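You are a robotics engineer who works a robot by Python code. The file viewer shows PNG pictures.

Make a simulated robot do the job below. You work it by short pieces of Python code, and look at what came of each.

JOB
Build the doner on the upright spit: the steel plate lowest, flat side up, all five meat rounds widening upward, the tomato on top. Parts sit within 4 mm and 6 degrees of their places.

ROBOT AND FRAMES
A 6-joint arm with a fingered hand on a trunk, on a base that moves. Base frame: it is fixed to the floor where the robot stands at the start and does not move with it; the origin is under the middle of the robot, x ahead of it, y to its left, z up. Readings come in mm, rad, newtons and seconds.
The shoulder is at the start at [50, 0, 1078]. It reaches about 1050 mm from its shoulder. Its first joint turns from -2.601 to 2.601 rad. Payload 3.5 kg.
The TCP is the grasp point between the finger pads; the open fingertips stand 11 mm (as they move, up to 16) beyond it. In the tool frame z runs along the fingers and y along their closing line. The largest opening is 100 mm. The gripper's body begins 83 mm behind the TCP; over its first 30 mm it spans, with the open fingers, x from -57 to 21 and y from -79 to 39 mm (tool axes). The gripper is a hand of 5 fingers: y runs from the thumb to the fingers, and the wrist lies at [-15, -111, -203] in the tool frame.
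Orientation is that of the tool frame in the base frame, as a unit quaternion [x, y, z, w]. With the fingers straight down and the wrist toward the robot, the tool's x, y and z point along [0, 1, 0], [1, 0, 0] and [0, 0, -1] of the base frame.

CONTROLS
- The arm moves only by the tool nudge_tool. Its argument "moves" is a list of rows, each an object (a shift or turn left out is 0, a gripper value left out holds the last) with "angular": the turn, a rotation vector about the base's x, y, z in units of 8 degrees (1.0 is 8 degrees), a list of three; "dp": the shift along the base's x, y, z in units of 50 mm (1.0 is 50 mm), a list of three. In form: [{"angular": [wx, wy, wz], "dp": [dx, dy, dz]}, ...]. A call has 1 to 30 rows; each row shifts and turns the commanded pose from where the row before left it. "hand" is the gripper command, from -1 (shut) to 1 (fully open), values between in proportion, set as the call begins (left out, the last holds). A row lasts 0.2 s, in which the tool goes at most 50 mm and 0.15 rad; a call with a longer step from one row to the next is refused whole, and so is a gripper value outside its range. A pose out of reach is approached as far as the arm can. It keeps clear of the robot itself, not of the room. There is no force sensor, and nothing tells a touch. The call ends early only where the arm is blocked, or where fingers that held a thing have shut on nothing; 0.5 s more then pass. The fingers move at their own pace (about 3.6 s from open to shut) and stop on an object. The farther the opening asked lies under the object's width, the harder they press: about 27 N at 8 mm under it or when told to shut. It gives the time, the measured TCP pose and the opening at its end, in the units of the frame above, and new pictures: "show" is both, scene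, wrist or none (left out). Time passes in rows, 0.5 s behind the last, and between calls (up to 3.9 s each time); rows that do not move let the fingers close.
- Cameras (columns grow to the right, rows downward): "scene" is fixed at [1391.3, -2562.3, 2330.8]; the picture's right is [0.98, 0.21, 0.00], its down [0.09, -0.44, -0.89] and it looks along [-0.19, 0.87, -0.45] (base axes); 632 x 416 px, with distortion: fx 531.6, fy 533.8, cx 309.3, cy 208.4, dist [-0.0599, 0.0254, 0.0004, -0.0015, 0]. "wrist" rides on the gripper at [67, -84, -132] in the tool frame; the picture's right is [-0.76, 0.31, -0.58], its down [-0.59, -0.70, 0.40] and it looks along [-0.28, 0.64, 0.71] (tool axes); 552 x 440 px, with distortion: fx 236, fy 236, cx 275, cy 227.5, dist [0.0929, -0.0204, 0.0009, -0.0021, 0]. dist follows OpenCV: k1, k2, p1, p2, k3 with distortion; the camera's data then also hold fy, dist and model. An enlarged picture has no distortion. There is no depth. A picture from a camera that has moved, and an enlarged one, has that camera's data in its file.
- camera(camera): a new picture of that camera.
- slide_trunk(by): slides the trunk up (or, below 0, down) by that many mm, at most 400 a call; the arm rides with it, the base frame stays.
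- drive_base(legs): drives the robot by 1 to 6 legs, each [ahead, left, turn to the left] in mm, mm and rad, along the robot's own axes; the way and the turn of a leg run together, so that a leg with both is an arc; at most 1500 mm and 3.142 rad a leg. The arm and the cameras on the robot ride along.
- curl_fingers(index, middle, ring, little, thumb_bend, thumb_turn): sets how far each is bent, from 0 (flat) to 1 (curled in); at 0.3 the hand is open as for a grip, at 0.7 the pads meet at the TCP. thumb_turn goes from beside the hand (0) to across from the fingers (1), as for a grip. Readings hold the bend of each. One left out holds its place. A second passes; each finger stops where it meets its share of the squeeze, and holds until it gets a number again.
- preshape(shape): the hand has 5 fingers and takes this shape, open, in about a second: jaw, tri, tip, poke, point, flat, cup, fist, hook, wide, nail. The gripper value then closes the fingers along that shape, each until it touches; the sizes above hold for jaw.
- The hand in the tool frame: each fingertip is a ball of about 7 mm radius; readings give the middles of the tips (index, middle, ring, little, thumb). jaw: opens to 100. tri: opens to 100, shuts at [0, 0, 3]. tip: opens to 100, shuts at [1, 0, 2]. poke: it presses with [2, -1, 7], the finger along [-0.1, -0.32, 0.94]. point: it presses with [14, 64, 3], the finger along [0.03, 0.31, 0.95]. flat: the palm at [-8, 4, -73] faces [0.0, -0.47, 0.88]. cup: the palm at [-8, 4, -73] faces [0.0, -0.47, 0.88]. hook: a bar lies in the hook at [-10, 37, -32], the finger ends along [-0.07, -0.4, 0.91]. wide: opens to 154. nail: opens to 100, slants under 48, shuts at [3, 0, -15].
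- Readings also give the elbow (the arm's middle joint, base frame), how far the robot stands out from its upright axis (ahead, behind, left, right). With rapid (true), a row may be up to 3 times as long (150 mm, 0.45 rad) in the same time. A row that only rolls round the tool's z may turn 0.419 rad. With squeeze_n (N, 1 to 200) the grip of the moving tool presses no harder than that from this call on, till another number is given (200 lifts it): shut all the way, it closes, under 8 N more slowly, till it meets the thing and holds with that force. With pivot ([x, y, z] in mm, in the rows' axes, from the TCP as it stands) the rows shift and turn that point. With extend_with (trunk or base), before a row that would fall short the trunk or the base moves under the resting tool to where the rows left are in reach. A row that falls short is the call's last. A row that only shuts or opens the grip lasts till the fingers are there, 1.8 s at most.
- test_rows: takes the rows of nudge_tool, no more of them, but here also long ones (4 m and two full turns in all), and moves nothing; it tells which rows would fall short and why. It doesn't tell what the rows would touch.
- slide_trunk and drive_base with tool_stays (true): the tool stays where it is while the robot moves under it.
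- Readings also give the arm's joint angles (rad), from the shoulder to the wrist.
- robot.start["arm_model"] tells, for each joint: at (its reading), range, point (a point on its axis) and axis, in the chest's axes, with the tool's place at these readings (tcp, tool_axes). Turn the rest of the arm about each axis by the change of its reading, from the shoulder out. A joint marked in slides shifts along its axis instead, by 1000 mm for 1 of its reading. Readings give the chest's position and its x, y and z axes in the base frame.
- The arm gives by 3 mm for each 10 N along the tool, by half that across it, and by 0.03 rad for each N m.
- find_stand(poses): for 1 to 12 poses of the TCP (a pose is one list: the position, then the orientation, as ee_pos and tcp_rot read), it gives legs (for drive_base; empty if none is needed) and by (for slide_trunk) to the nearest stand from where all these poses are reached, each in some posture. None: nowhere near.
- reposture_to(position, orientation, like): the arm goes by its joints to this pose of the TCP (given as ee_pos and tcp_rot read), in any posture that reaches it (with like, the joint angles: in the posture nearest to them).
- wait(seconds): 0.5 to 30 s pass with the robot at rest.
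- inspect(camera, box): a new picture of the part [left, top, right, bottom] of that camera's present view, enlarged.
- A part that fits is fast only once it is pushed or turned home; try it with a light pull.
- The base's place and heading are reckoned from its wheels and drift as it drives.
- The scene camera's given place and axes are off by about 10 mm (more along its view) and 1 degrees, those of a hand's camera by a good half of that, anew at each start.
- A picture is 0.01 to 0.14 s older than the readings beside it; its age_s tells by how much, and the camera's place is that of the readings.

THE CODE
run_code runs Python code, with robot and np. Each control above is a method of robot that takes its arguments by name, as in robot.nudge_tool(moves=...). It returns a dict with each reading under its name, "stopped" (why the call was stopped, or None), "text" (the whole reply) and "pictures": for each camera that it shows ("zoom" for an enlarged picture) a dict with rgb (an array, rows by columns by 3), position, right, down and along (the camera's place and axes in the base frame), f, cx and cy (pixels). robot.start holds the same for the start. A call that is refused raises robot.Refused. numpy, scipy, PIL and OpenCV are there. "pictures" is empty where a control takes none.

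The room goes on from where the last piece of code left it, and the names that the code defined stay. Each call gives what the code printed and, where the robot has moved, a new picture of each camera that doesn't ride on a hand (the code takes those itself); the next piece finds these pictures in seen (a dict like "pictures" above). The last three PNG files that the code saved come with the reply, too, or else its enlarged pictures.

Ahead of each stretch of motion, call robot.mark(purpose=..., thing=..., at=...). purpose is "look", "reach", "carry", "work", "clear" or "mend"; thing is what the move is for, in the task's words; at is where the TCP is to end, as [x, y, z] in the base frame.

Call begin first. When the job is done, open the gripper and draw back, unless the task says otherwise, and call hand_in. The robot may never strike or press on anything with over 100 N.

Request:
begin()

```text
The code runs in /workdir/runs/start0.
clock: 0.0
ee_pos: [664.7, -381.9, 1257.0]
tcp_rot: [0.707, 0.707, 0.0, 0.001]
width: 100.0
shape: jaw
bend: [0.3, 0.3, 0.3, 0.3, 0.3, 0.98]
fingertips: [[5.9, 54.8, -0.4], [-11.4, 57.1, 4.2], [-27.9, 57.9, -0.2], [-43.1, 53.0, -20.0], [-0.5, -57.4, 3.7]]
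joint angles: [0.668, 2.11, 0.0, 0.265, 0.382, -1.576, -0.56]
elbow: [488.9, -345.2, 1410.3]
trunk travel left (down, up): [-573.0, 137.0]
robot x, y, heading: [0.1, -0.8, -0.0]
stands out: [735.0, 310.0, 310.0, 448.0]
chest position: [0.9, -0.7, 1078.2]
chest axes: [[1.0, 0.0, -0.0007], [0.0, 1.0, 0.0003], [0.0007, -0.0003, 1.0]]
at 0 s; pictures: scene
```

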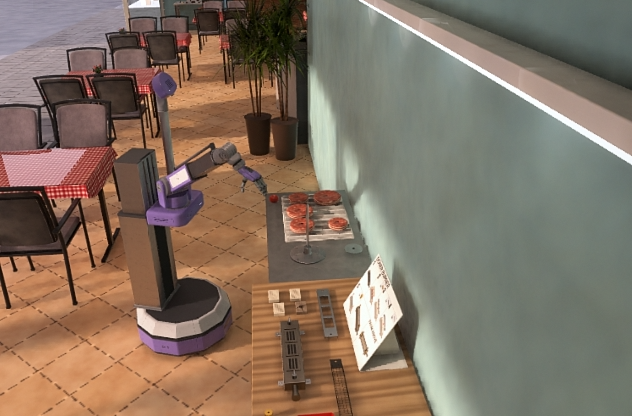

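```python
print(robot.start.keys())
print(robot.start['arm_model'])
from PIL import Image
def save(p,name,scale=1):
    im=Image.fromarray(p['rgb'])
    if scale!=1: im=im.resize((int(im.width*scale),int(im.height*scale)),Image.LANCZOS)
    im.save(name)
z=robot.inspect(camera='scene',box=[255,175,375,285])
print({k:(v if k!='rgb' else v.shape) for k,v in z['pictures']['zoom'].items()})
save(z['pictures']['zoom'],'a.png')
z0=z['pictures']['zoom']
w=robot.camera(camera='wrist')
w0=w['pictures']['wrist']
print({k:(v if k!='rgb' else v.shape) for k,v in w0.items()})
save(w0,'b.png',2)
print({k:(v if k!='rgb' else v.shape) for k,v in robot.start['pictures']['scene'].items()})
```

```text
dict_keys(['stopped', 'text', 'clock', 'ee_pos', 'tcp_rot', 'width', 'shape', 'bend', 'fingertips', 'joint angles', 'elbow', 'trunk travel left (down, up)', 'robot x, y, heading', 'stands out', 'chest position', 'chest axes', 'pictures', 'arm_model'])
{'at': [0.66829, 2.11028, 0.0, 0.26564, 0.38205, -1.57586, -0.56043], 'range': [[-2.56563, 2.56563], [0.66323, 2.40855], [0.0, 0.0], [0.0, 0.33161], [-2.86234, 2.86234], [-2.00713, 2.00713], [-3.00197, 3.00197]], 'point': [[49.4, 0.3, -129.7], [49.3, 0.3, 0.3], [291.6, -191.1, 185.5], [483.9, -342.9, 332.5], [483.9, -342.9, 332.5], [551.2, -396.1, 383.9], [590.3, -396.1, 332.0]], 'axis': [[0.0007, -0.0003, -1.0], [-0.6197, -0.7849, -0.0002], [0.0, 0.0, 0.0], [0.673, -0.5315, 0.5143], [0.673, -0.5315, 0.5143], [-0.4244, -0.847, -0.32], [0.6023, -0.0003, -0.7983]], 'slides': [False, False, False, True, False, False, False], 'tcp': [662.5, -381.1, 181.0], 'tool_axes': [[0.0001, 1.0, -0.0002], [1.0, -0.0001, 0.0006], [0.0006, -0.0002, -1.0]]}
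{'position': array([ 1391.3, -2562.3,  2330.8]), 'right': array([0.9779, 0.2091, 0.    ]), 'down': array([ 0.0944, -0.4417, -0.8922]), 'along': array([-0.1866,  0.8725, -0.4517]), 'f': 2009.4, 'cx': 294.1, 'cy': 125.9, 'age_s': 0.049, 'rgb': (415, 632, 3)}
{'position': array([ 581.6, -315.5, 1389.6]), 'right': array([ 0.3065, -0.7577,  0.5762]), 'down': array([-0.7041, -0.5878, -0.3984]), 'along': array([ 0.6407, -0.2835, -0.7136]), 'f': 236.0, 'cx': 275.0, 'cy': 227.5, 'fy': 236.0, 'dist': array([ 0.0929, -0.0204,  0.0009, -0.0021,  0.    ]), 'model': 'radial', 'age_s': 0.019, 'rgb': (440, 552, 3)}
{'position': array([ 1391.3, -2562.3,  2330.8]), 'right': array([0.9779, 0.2091, 0.    ]), 'down': array([ 0.0944, -0.4417, -0.8922]), 'along': array([-0.1866,  0.8725, -0.4517]), 'f': 531.6, 'cx': 309.3, 'cy': 208.4, 'fy': 533.8, 'dist': array([-0.0599,  0.0254,  0.0004, -0.0015,  0.    ]), 'model': 'radial', 'age_s': 0.049, 'rgb': (416, 632, 3)}
at 0 s; pictures: a.png, b.png
```

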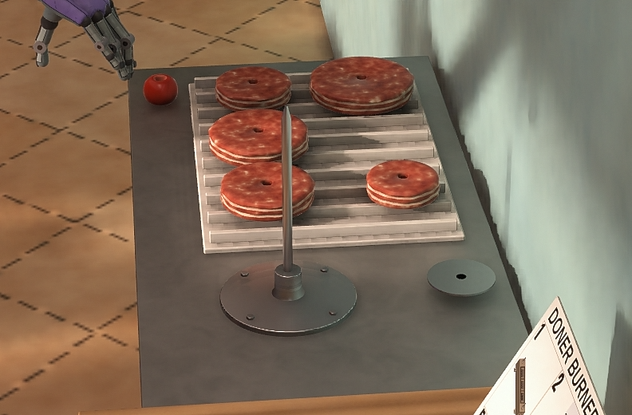

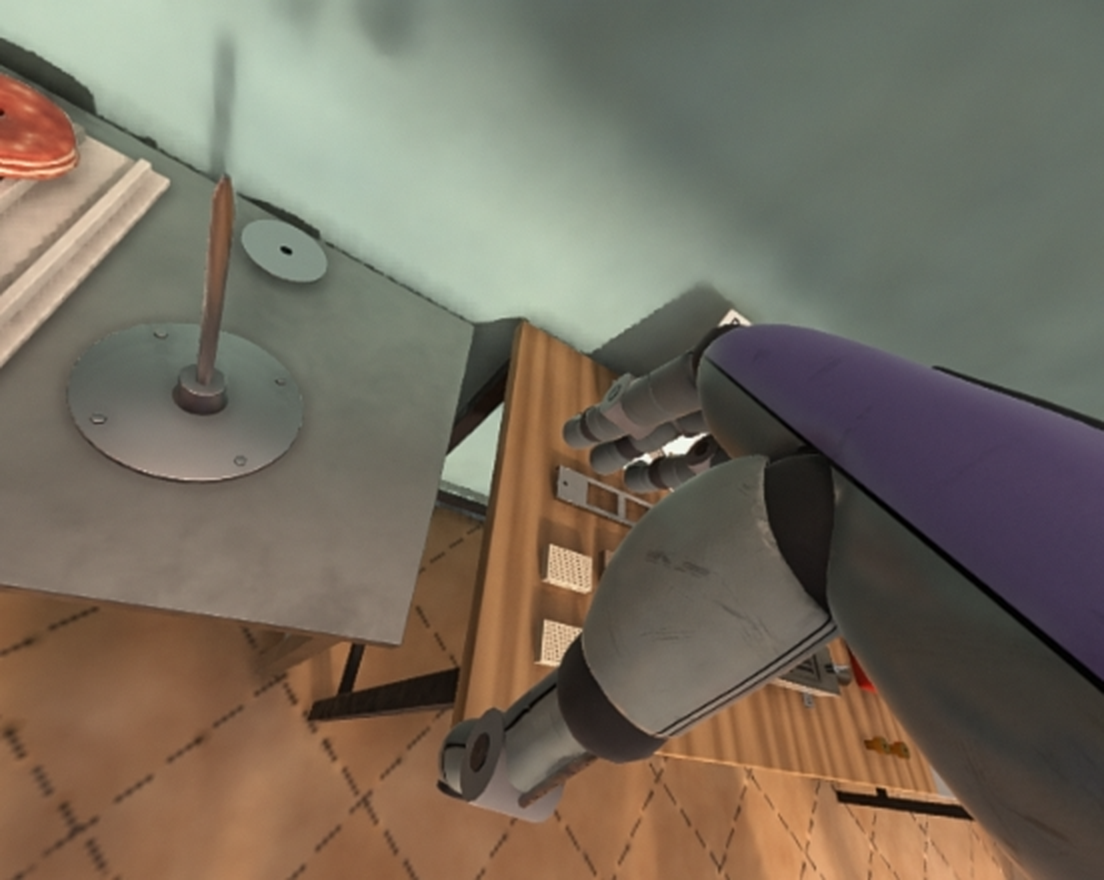

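```python
Z={}
def zoom(cam,box,name):
    z=robot.inspect(camera=cam,box=box)['pictures']['zoom']
    Z[name]=z
    print(name,z['rgb'].shape,z['f'],z['cx'],z['cy'])
    return z
save(zoom('scene',[280,185,350,231],'s1'),'a.png',2)
save(zoom('scene',[280,205,350,251],'s2'),'b.png',2)
save(zoom('scene',[285,225,370,281],'s3'),'c.png',2)
```

```text
s1 (415, 632, 3) 4800.2 264.2 211.2
s2 (415, 632, 3) 4800.2 264.2 31.2
s3 (415, 632, 3) 3944.4 180.6 -122.8
at 0 s; pictures: a.png, b.png, c.png
```

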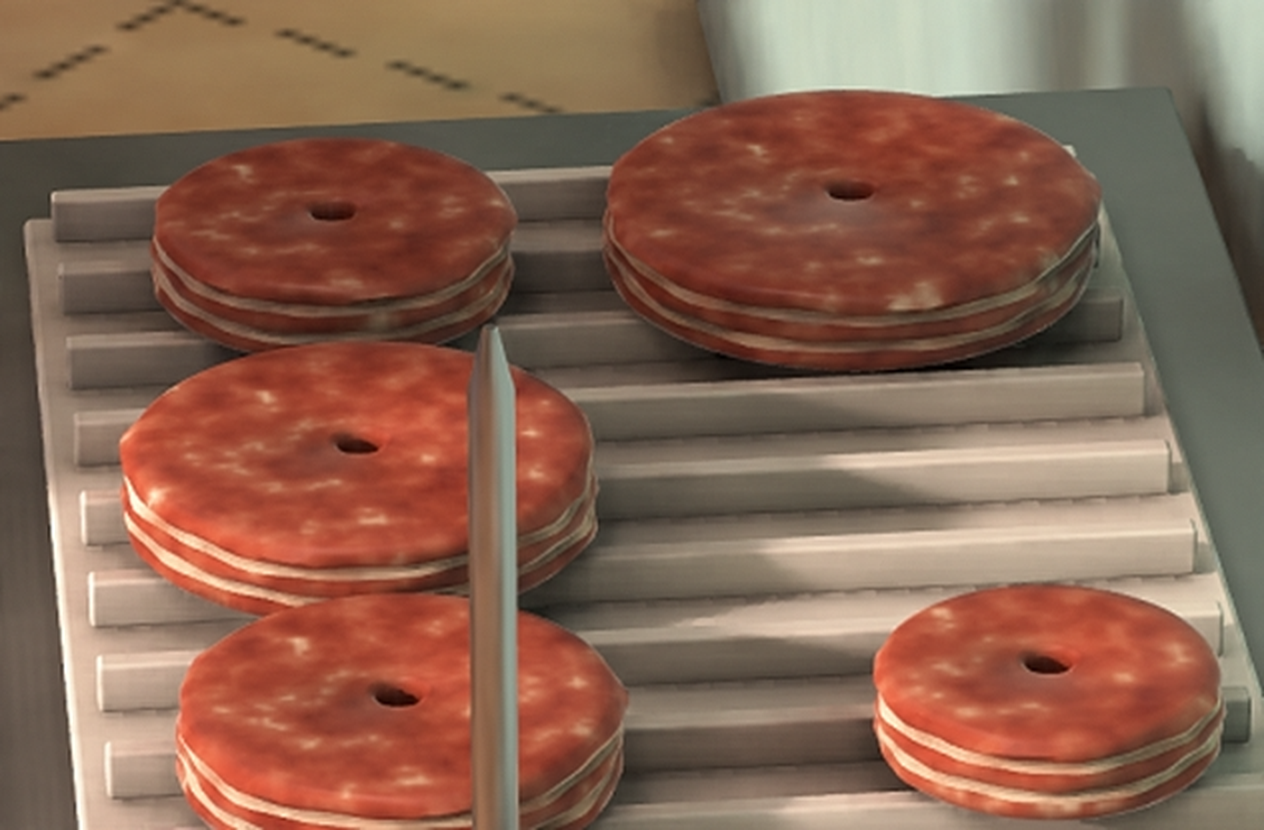

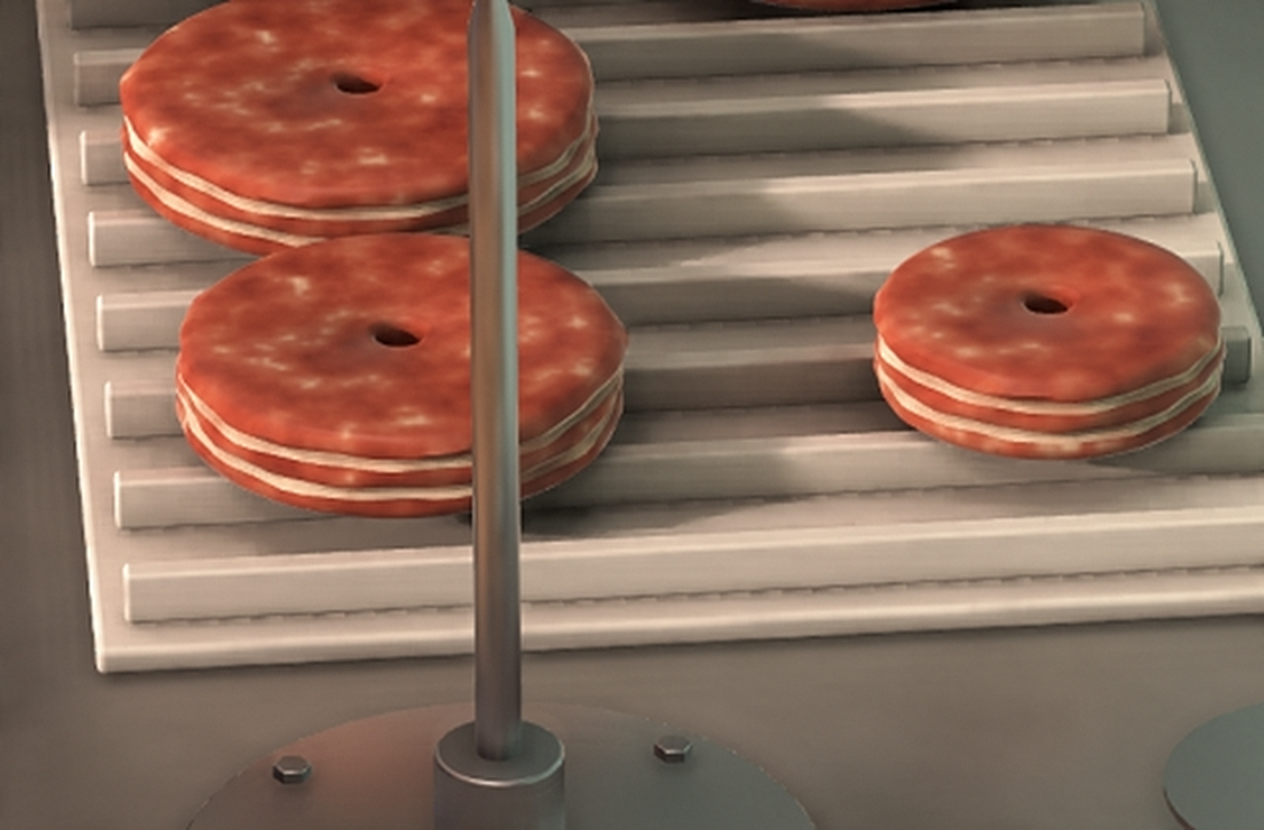

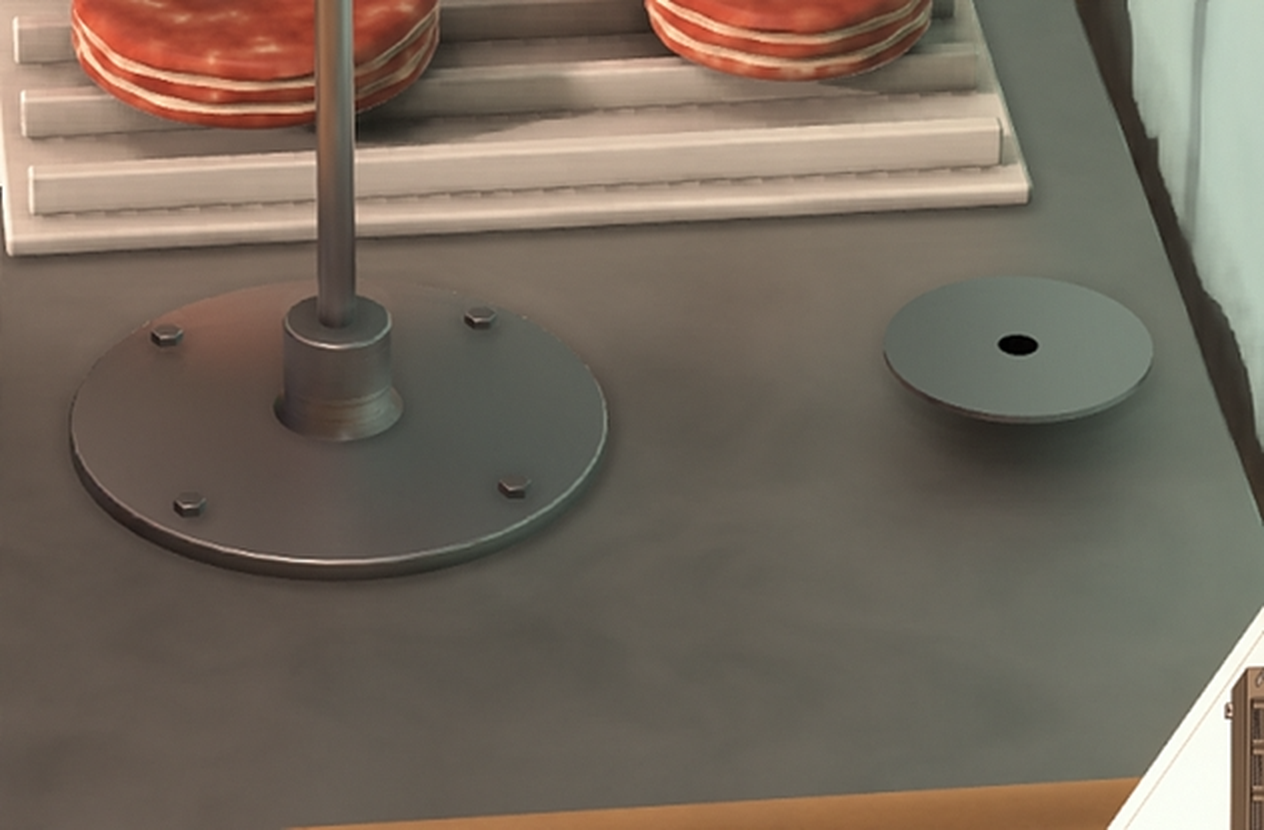

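```python
save(zoom('wrist',[10,70,210,250],'w1'),'a.png',2)
save(zoom('wrist',[95,80,175,150],'w2'),'b.png',2)
save(zoom('scene',[230,160,300,210],'s4'),'c.png',2)
```

```text
w1 (443, 552, 3) 601.3 666.7 386.0
w2 (443, 552, 3) 1544.2 1146.9 925.5
s4 (415, 632, 3) 4422.0 685.0 401.4
at 0 s; pictures: a.png, b.png, c.png
```

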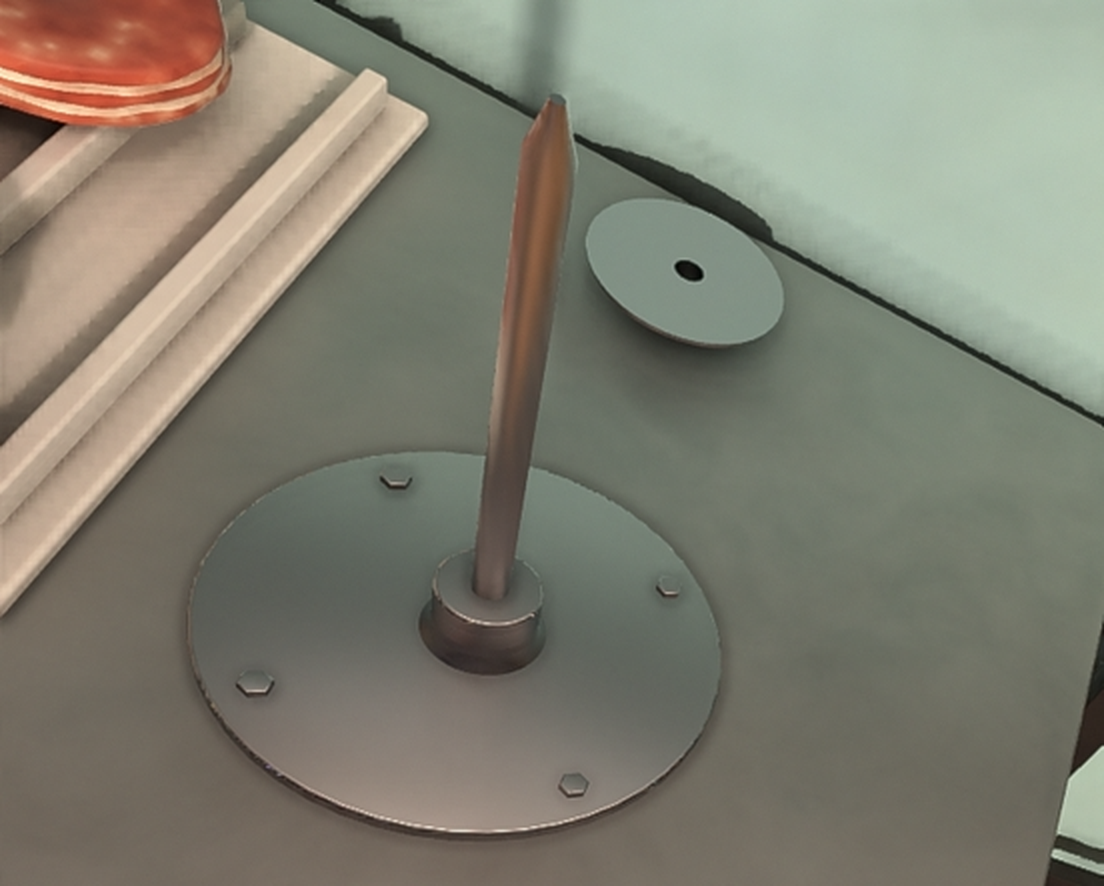

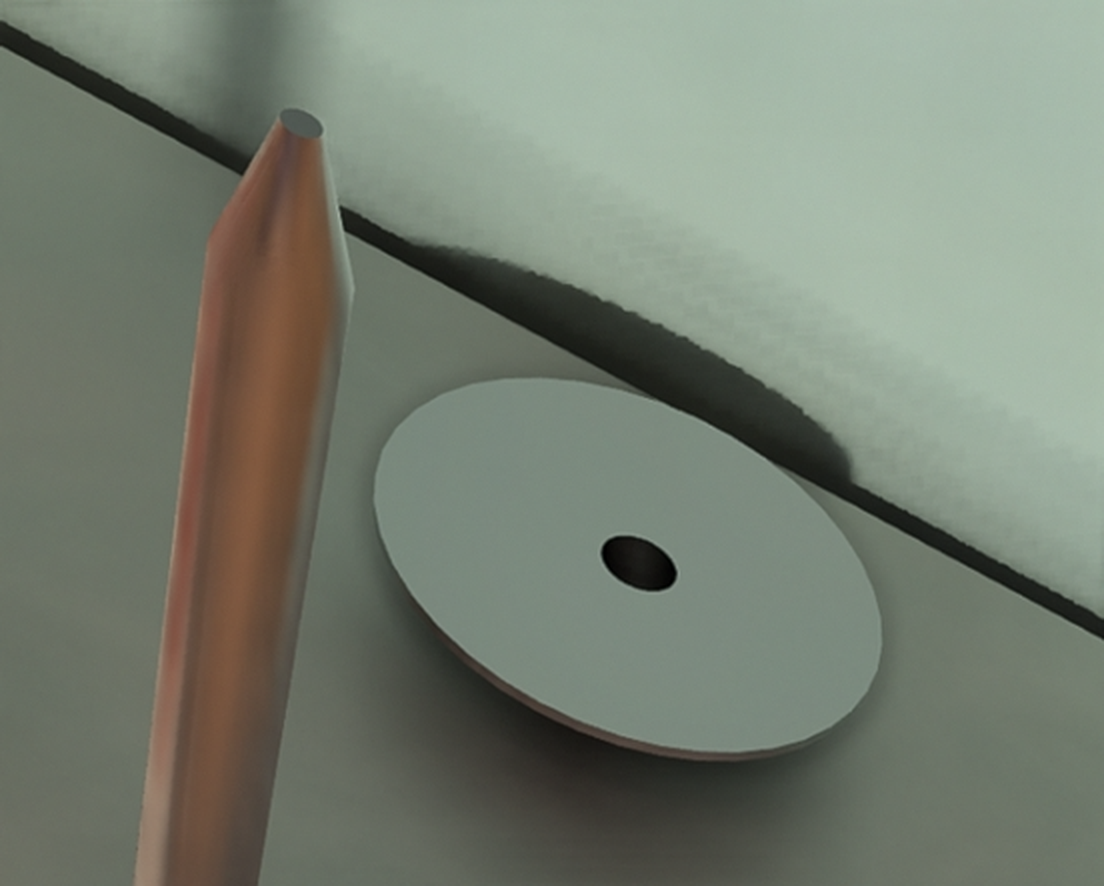

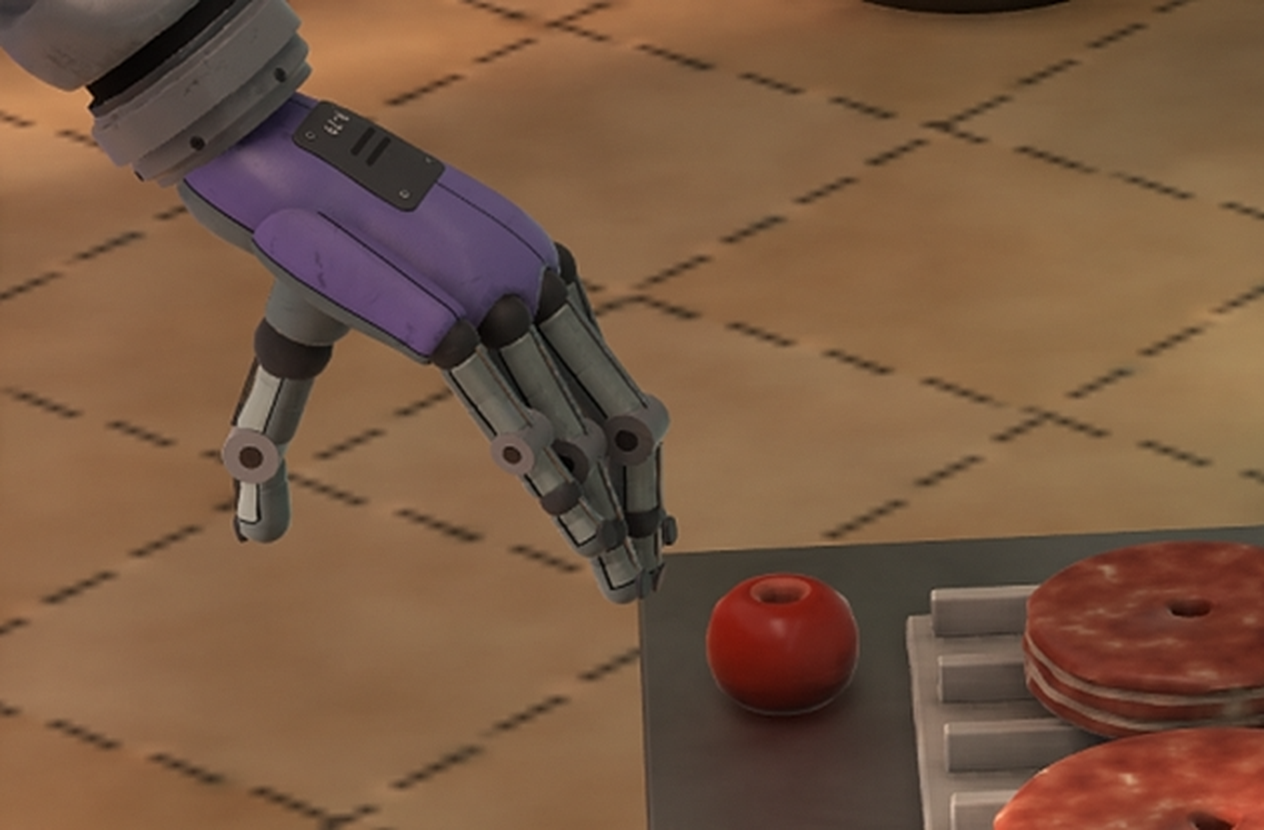

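```python
from scipy.spatial.transform import Rotation as Rot
from scipy.optimize import least_squares
import cv2
np.set_printoptions(precision=2,suppress=True,linewidth=150)
def camR(p): 
    M=np.array([p['right'],p['down'],p['along']]).T
    U,S,Vt=np.linalg.svd(M); return U@Vt
def nrm(p,u,v,s=2):
    u=(u+0.5)/s-0.5; v=(v+0.5)/s-0.5
    if 'dist' in p:
        K=np.array([[p['f'],0,p['cx']],[0,p.get('fy',p['f']),p['cy']],[0,0,1]])
        x,y=cv2.undistortPointsIter(np.array([[[u,v]]],float),K,np.array(p['dist']),None,None,(3,100,1e-9))[0,0]
    else:
        x=(u-p['cx'])/p['f']; y=(v-p['cy'])/p['f']
    d=np.array([x,y,1.]); return d/np.linalg.norm(d)
def ray(p,u,v,s=2):
    return np.array(p['position'],float),camR(p)@nrm(p,u,v,s)
def tri(rays):
    A=np.zeros((3,3));b=np.zeros(3)
    for o,d in rays:
        M=np.eye(3)-np.outer(d,d);A+=M;b+=M@o
    x=np.linalg.solve(A,b)
    return x,[round(float(np.linalg.norm(np.cross(x-o,d))),2) for o,d in rays]
def onz(r,z):
    o,d=r; return o+d*(z-o[2])/d[2]
pairs={'tip':(('s1',490,328),('w2',301,123)),
'plate':(('s3',1017.5,344.5),('w2',639,563)),
'b_far_left':(('s3',166,331),('w1',254,681)),
'b_far_right':(('s3',480,314),('w1',396,477)),
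'b_near_right':(('s3',514,483),('w1',669,585)),
'b_near_left':(('s3',189,500),('w1',574,783)),
'collar':(('s3',337.5,320),('w1',488,587)),
'board':(('s3',1030,187),('w1',428,114)),
}
for k,(a,b) in pairs.items():
    print(k,*tri([ray(Z[a[0]],*a[1:]),ray(Z[b[0]],*b[1:])]))
def proj(p,X,s=2):
    X=np.atleast_2d(X); c=(X-p['position'])@camR(p)
    if 'dist' in p:
        K=np.array([[p['f'],0,p['cx']],[0,p.get('fy',p['f']),p['cy']],[0,0,1]])
        uv=cv2.projectPoints(c.astype(float),np.zeros(3),np.zeros(3),K,np.array(p['dist']))[0][:,0]
    else: uv=c[:,:2]/c[:,2:]*p['f']+[p['cx'],p['cy']]
    return (uv+0.5)*s-0.5
st=robot.start
R0=Rot.from_quat(st['tcp_rot']).as_matrix()
tips=np.array(st['fingertips'])@R0.T+st['ee_pos']
print(tips); print(proj(Z['s4'],tips)); print(proj(w0,tips))
```

```text
tip [ 860.54 -137.13 1103.57] [1.19, 1.19]
plate [1102.49  -65.73  816.14] [4.4, 4.4]
b_far_left [787.75 -99.   804.58] [2.19, 2.19]
b_far_right [900.14 -65.2  805.09] [3.28, 3.28]
b_near_right [ 935.21 -176.74  804.06] [2.89, 2.89]
b_near_left [ 822.66 -211.28  804.  ] [2.4, 2.4]
collar [ 861.4  -137.15  840.4 ] [2.72, 2.72]
board [1088.84   73.47  802.7 ] [4.57, 4.57]
[[ 719.5  -376.   1257.47]
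 [ 721.81 -393.31 1252.9 ]
 [ 722.6  -409.8  1257.32]
 [ 717.67 -424.97 1277.14]
 [ 607.31 -382.41 1253.22]]
[[668.79 552.15]
 [660.2  592.97]
 [645.98 603.7 ]
 [611.07 560.95]
 [286.11 540.  ]]
[[578.78 434.53]
 [602.71 458.88]
 [636.5  475.36]
 [693.81 487.56]
 [476.78 732.78]]
at 0 s; pictures: none, as the robot has not moved
```

```python
s1=Z['s1']
meat={'A':((333,211),(153,222),(516,218)),'B':((850,190),(607,203),(1101,198)),'C':((356,444),(121,452),(594,452)),'D':((396,695),(179,705),(627,700)),'E':((1046,663),(874,672),(1221,672))}
for k,(c,l,r) in meat.items():
    zt=835
    print(k,onz(ray(s1,*c),zt),np.linalg.norm(onz(ray(s1,*l),zt)-onz(ray(s1,*r),zt)))
s3=Z['s3']
print('plate d',np.linalg.norm(onz(ray(s3,883,348),816)-onz(ray(s3,1153,348),816)),'hole',np.linalg.norm(onz(ray(s3,997,344),816)-onz(ray(s3,1038,344),816)))
print('spit d',np.linalg.norm(onz(ray(s3,319,315),840)-onz(ray(s3,356,315),840)),'collar',np.linalg.norm(onz(ray(s3,284,320),840)-onz(ray(s3,391,320),840)))
print('base',np.linalg.norm(onz(ray(s3,70,420),801)-onz(ray(s3,607,420),801)))
s4=Z['s4']
print('tomato',onz(ray(s4,783,645),818),np.linalg.norm(onz(ray(s4,707,645),818)-onz(ray(s4,859,645),818)))
print('meat hole',np.linalg.norm(onz(ray(s1,1023,663),835)-onz(ray(s1,1070,663),835)))
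print('table corner',onz(ray(s4,638,555),795),onz(ray(s1,1168,88),795),onz(ray(w0,473,324),795),onz(ray(w0,402,643),795))
save(zoom('scene',[262,188,286,208],'s5'),'a.png',2)
save(zoom('scene',[338,238,368,260],'s6'),'b.png',2)
save(zoom('scene',[100,110,420,380],'s7'),'c.png',2)
```

```text
A [668.95 477.72 835.  ] 130.65599898103977
B [848.13 534.03 835.  ] 178.75383617748764
C [718.71 298.91 835.  ] 162.19256061483463
D [772.12 125.5  835.  ] 146.1327487438697
E [976.19 191.68 835.  ] 113.86254673243674
plate d 99.94185264862318 hole 15.18960164563386
spit d 13.576549374784763 collar 39.21885169964862
base 197.64106702481803
tomato [512.08 446.19 818.  ] 59.674701354032294
meat hole 15.44951863861451
table corner [418.54 560.77 795.  ] [935.66 730.91 795.  ] [1251.25 -313.95  795.  ] [ 737.18 -474.27  795.  ]
s5 (415, 632, 3) 8000.5 847.7 363.8
s6 (415, 632, 3) 8000.5 -342.9 -402.3
s7 (415, 632, 3) 811.0 392.1 151.0
at 0 s; pictures: a.png, b.png, c.png
```

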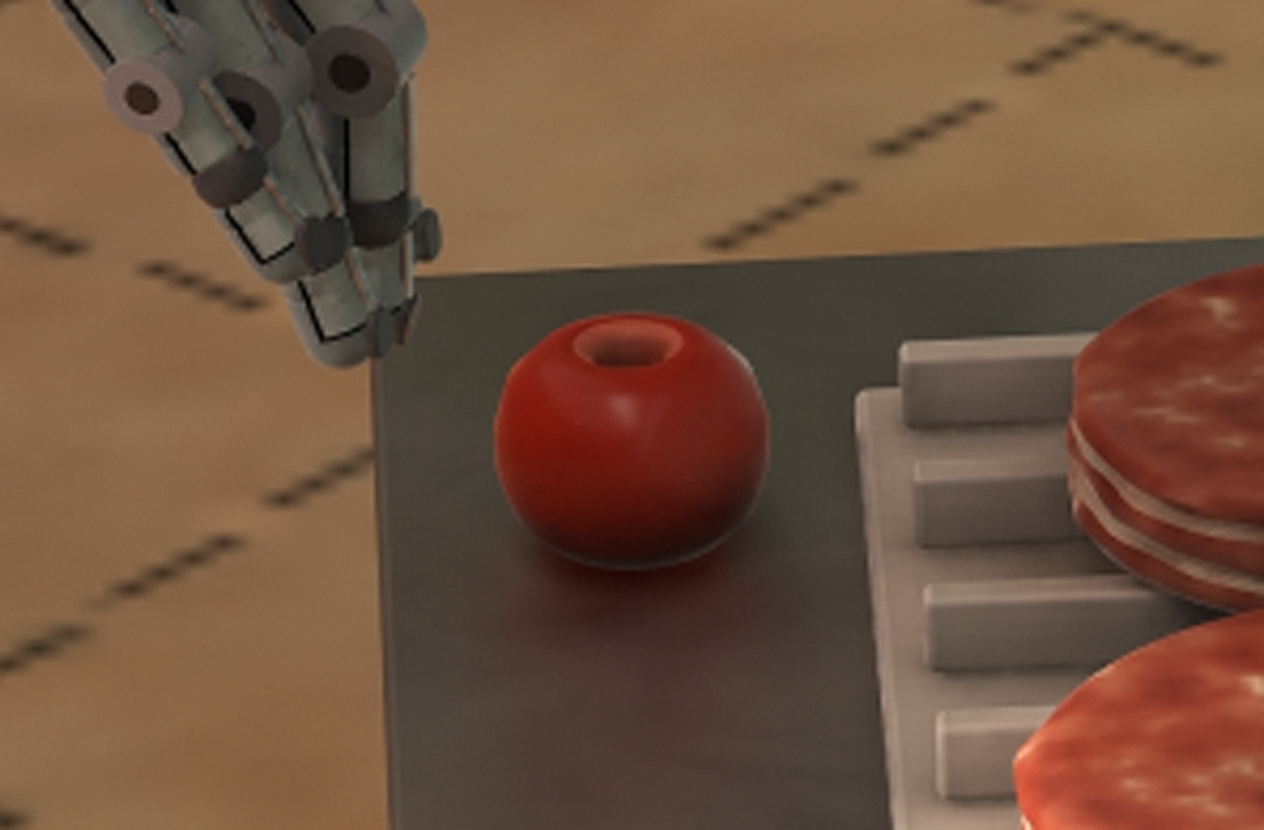

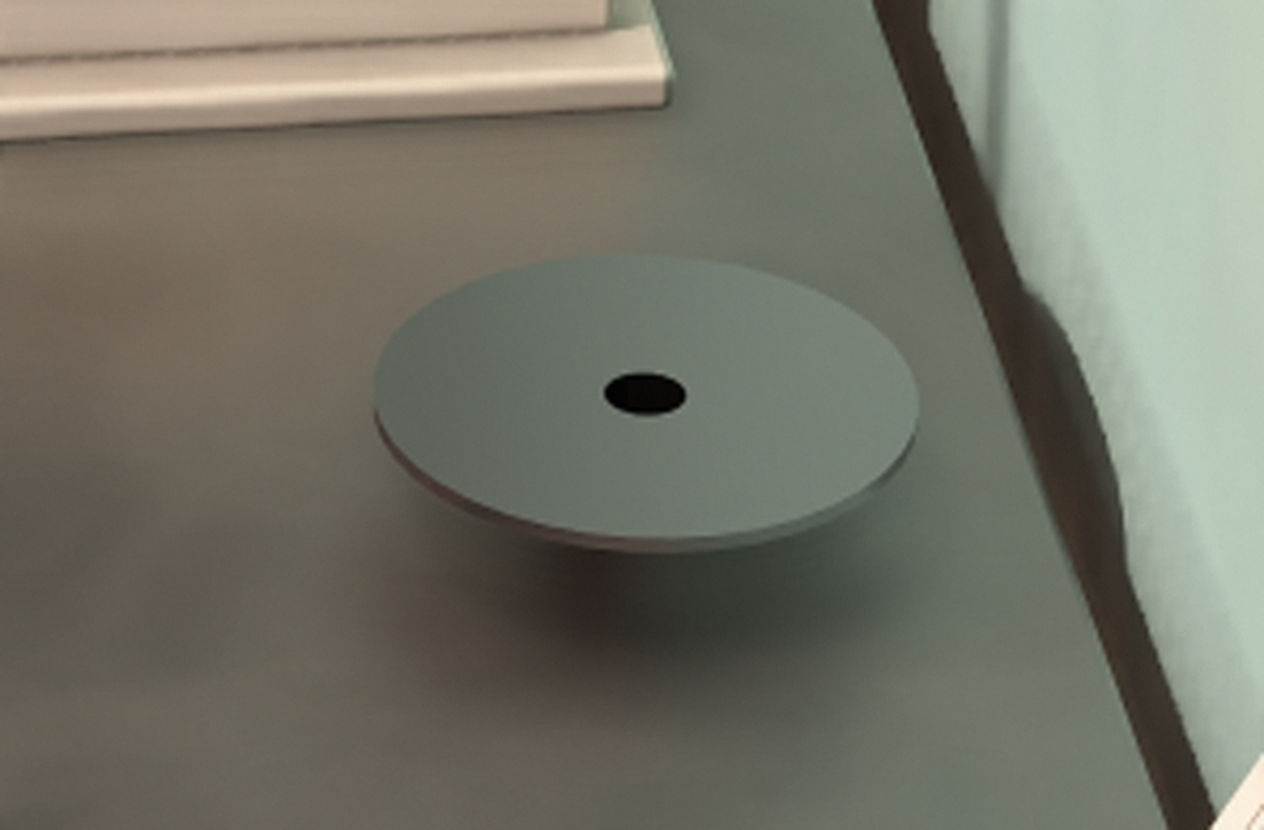

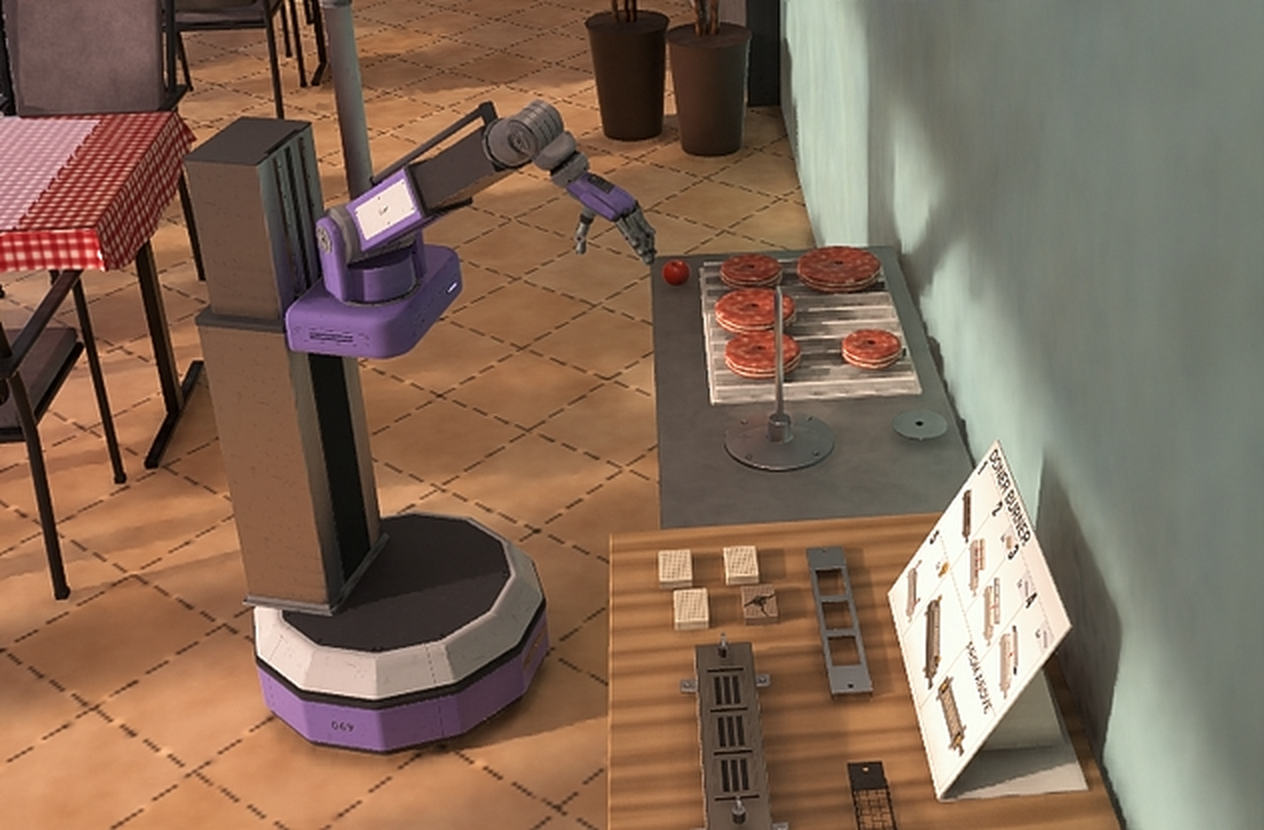

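```python
h_jaw=zoom('scene',[232,162,276,200],'h_jaw')
W={}  # wrist zooms -> tool pose
def pose(r): return np.array(r['ee_pos'],float),Rot.from_quat(r['tcp_rot']).as_matrix()
Z['w0']=w0
for k in ['w0','w1','w2']: W[k]=pose(st)
save(zoom('wrist',[0,10,110,110],'w3'),'c.png',2); W['w3']=pose(st)
zoom('wrist',[25,150,160,250],'w4'); W['w4']=pose(st)
robot.mark(purpose='reach',thing='steel plate',at=[1102,-66,816])
r=robot.preshape(shape='wide')
print(r['text'])
save(h_jaw,'a.png',2)
save(zoom('scene',[232,162,276,200],'h_wide'),'b.png',2)
```

```text
h_jaw (415, 632, 3) 5830.0 922.5 506.9
w3 (443, 552, 3) 1117.0 1230.5 953.2
w4 (443, 552, 3) 1074.9 1058.2 343.0
clock: 0.9
ee_pos: [664.3, -381.5, 1257.2]
tcp_rot: [0.707, 0.707, -0.001, 0.0]
width: 152.2
shape: wide
bend: [0.1, 0.16, 0.13, 0.0, 0.0, 1.0]
fingertips: [[5.2, 83.2, -20.2], [-10.8, 81.1, -13.8], [-27.9, 80.8, -15.6], [-46.6, 74.3, -40.8], [0.2, -85.1, -11.2]]
joint angles: [0.668, 2.11, 0.0, 0.265, 0.382, -1.578, -0.56]
elbow: [488.9, -345.2, 1410.3]
trunk travel left (down, up): [-573.0, 137.0]
robot x, y, heading: [0.1, -0.8, -0.0]
stands out: [756.0, 310.0, 310.0, 447.0]
chest position: [0.9, -0.7, 1078.2]
chest axes: [[1.0, 0.0, -0.0007], [0.0, 1.0, 0.0003], [0.0007, -0.0003, 1.0]]
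h_wide (415, 632, 3) 5830.0 922.5 506.9
at 1 s; pictures: scene, c.png, a.png, b.png
```

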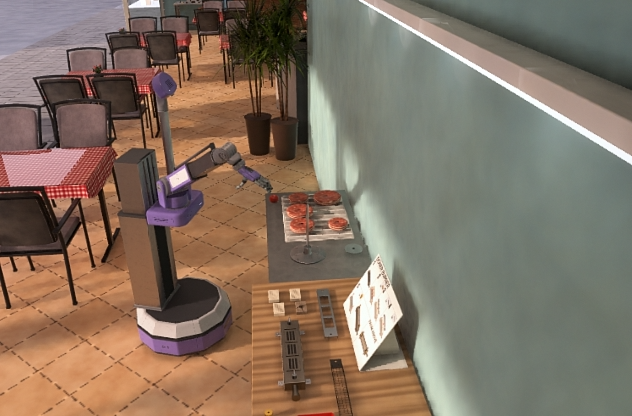

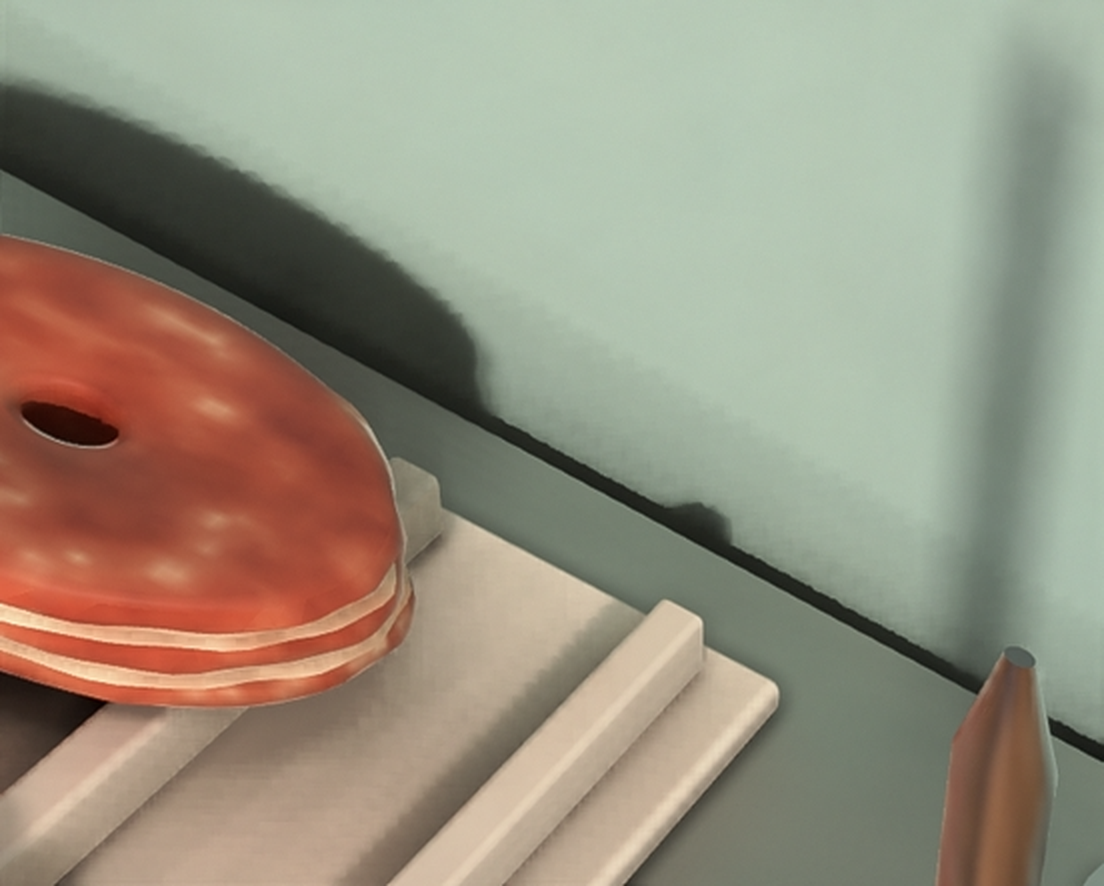

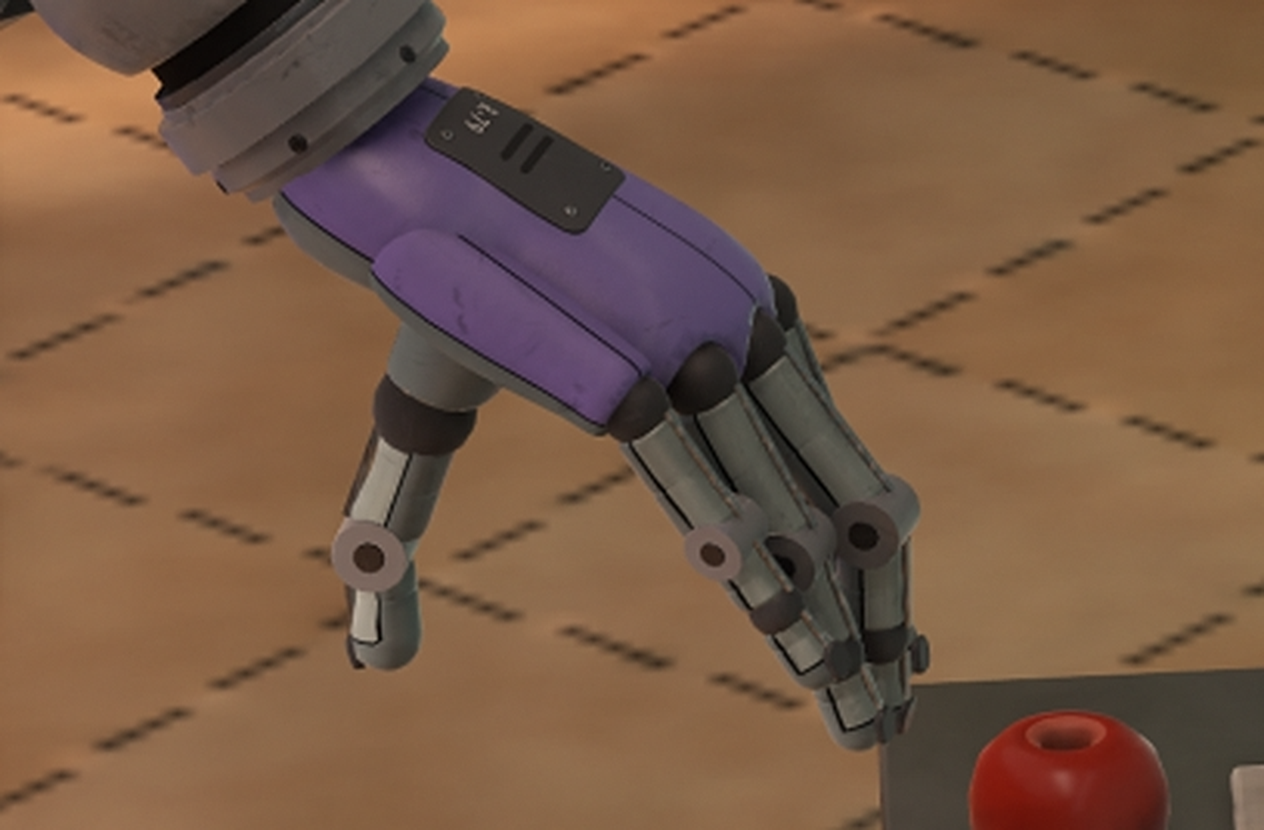

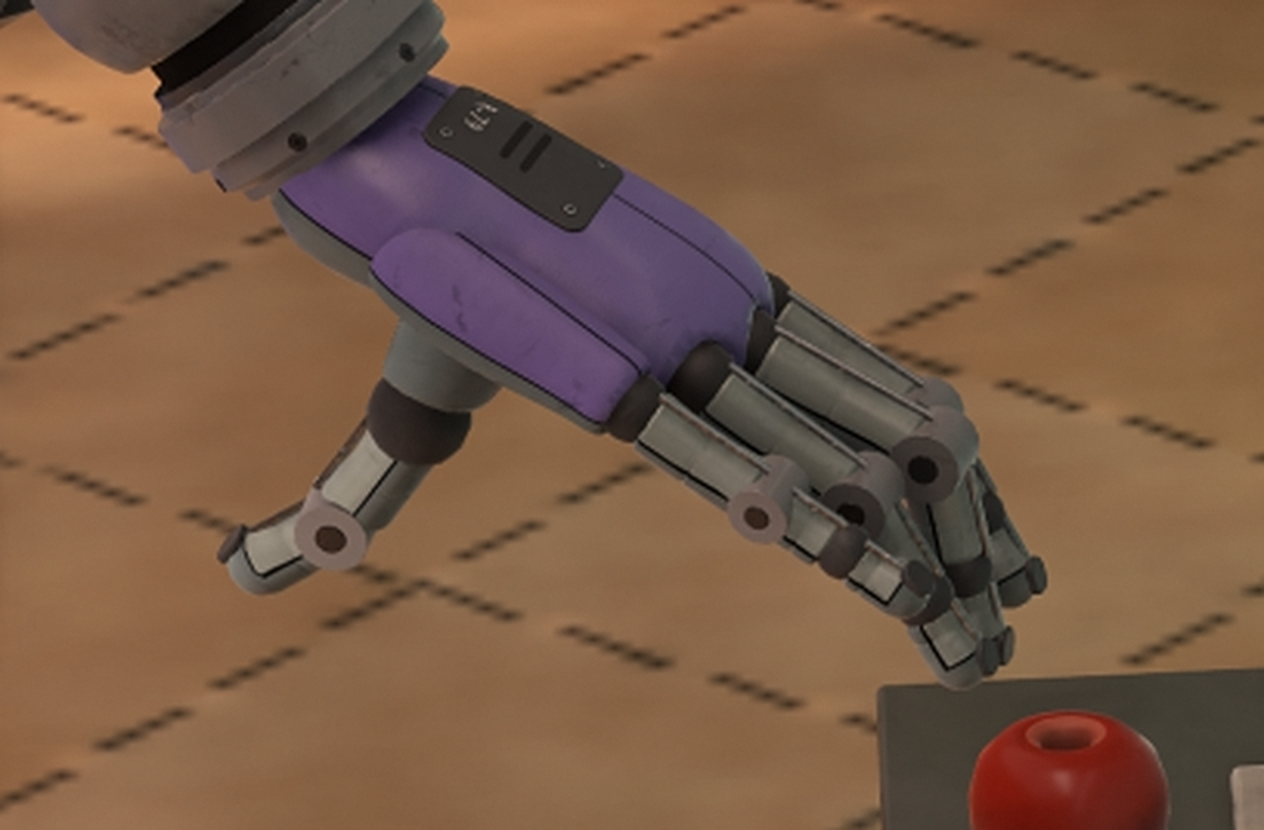

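```python
r_wide=r
p0,R0=pose(st)
hj=Z['h_jaw']
print(proj(hj,np.array(st['fingertips'])@R0.T+p0))
print(proj(hj,np.array(r_wide['fingertips'])@R0.T+p0))
off=proj(hj,np.array(st['fingertips'])@R0.T+p0)[4]-np.array([390,642])
print(off)
def toolpt(p,uv,x,P=p0,R=R0):
    o,d=ray(p,*(np.array(uv)+off)); o=(o-P)@R; d=d@R
    return o+d*(x-o[0])/d[0]
for n,uv,x in [('thumb IP',(368,557),-10),('thumb MCP',(424,408),0),('thumb IP wide',(331,538),-10),('thumb MCP wide',(419,416),0),('thumb tip wide',(257,566),0),
 ('mid MCP',(752,338),-11),('mid PIP',(863,537),-20),('mid DIP',(885,642),-11),('mid PIP wide',(922,468),-20),('mid DIP wide',(966,573),-11),
 ('ring MCP',(703,378),-28),('ring PIP',(783,566),-37),('ring PIP wide',(852,513),-37),('little MCP',(637,408),-46),('little PIP',(713,553),-54),('little DIP',(774,609),-44),('little PIP wide',(757,517),-55),('index MCP',(763,305),6),('index DIP',(893,590),6),
 ('palm heel',(275,200),-40),('palm edge',(600,432),-52)]:
    print(n,toolpt(hj,uv,x))
# ribs
s2=Z['s2']
for n,a,b in [('E hole',('s1',1046,663),('w3',70,424)),('rib top near',('s3',999,125),('w3',701,619)),('rib bot near',('s3',1000,164),('w3',702,668)),('rib top far',('s3',996,117),('w3',664,599)),('board top',('s3',1030,187),('w3',780,690)),('board bot',('s3',1028,202),('w3',778,708))]:
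    print(n,*tri([ray(Z[a[0]],*a[1:]),ray(Z[b[0]],*b[1:])]))
save(zoom('scene',[281,224,305,244],'s8'),'a.png',2)
save(zoom('scene',[326,214,356,238],'s9'),'b.png',2)
w=robot.camera(camera='wrist')['pictures']['wrist']; save(w,'c.png',2)
```

```text
[[920.36 683.18]
 [909.04 737.  ]
 [890.28 751.15]
 [844.26 694.79]
 [415.83 667.16]]
[[1043.48  612.6 ]
 [1014.81  669.68]
 [ 991.32  695.25]
 [ 933.1   621.03]
 [ 291.27  592.52]]
[25.83 25.16]
thumb IP [-10.   -57.78 -20.84]
thumb MCP [  0.   -46.58 -52.65]
thumb IP wide [-10.   -65.92 -24.58]
thumb MCP wide [  0.   -47.83 -50.65]
thumb tip wide [  0.   -86.94 -11.44]
mid MCP [-11.    31.39 -80.76]
mid PIP [-20.    56.88 -40.86]
mid DIP [-11.    58.02 -12.25]
mid PIP wide [-20.    70.53 -58.18]
mid DIP wide [-11.    76.65 -30.28]
ring MCP [-28.    25.65 -78.31]
ring PIP [-37.    44.26 -40.53]
ring PIP wide [-37.    59.96 -54.3 ]
little MCP [-46.    16.73 -78.39]
little PIP [-54.    34.47 -50.25]
little DIP [-44.    44.08 -33.68]
little PIP wide [-55.    44.8  -59.95]
index MCP [  6.    28.73 -80.94]
index DIP [  6.    55.05 -16.55]
palm heel [ -40.    -62.53 -116.23]
palm edge [-52.    10.34 -74.92]
E hole [979.68 152.66 851.68] [4.48, 4.48]
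rib top near [1074.35   84.34  821.96] [5.04, 5.04]
rib bot near [1075.26   84.51  804.63] [5.09, 5.09]
rib top far [1072.3    92.84  820.99] [4.58, 4.58]
board top [1088.48   72.8   802.3 ] [5.36, 5.36]
board bot [1088.03   72.74  795.78] [5.19, 5.19]
s8 (415, 632, 3) 8000.5 561.7 -176.3
s9 (415, 632, 3) 8000.5 -161.6 -56.9
at 1 s; pictures: a.png, b.png, c.png
```

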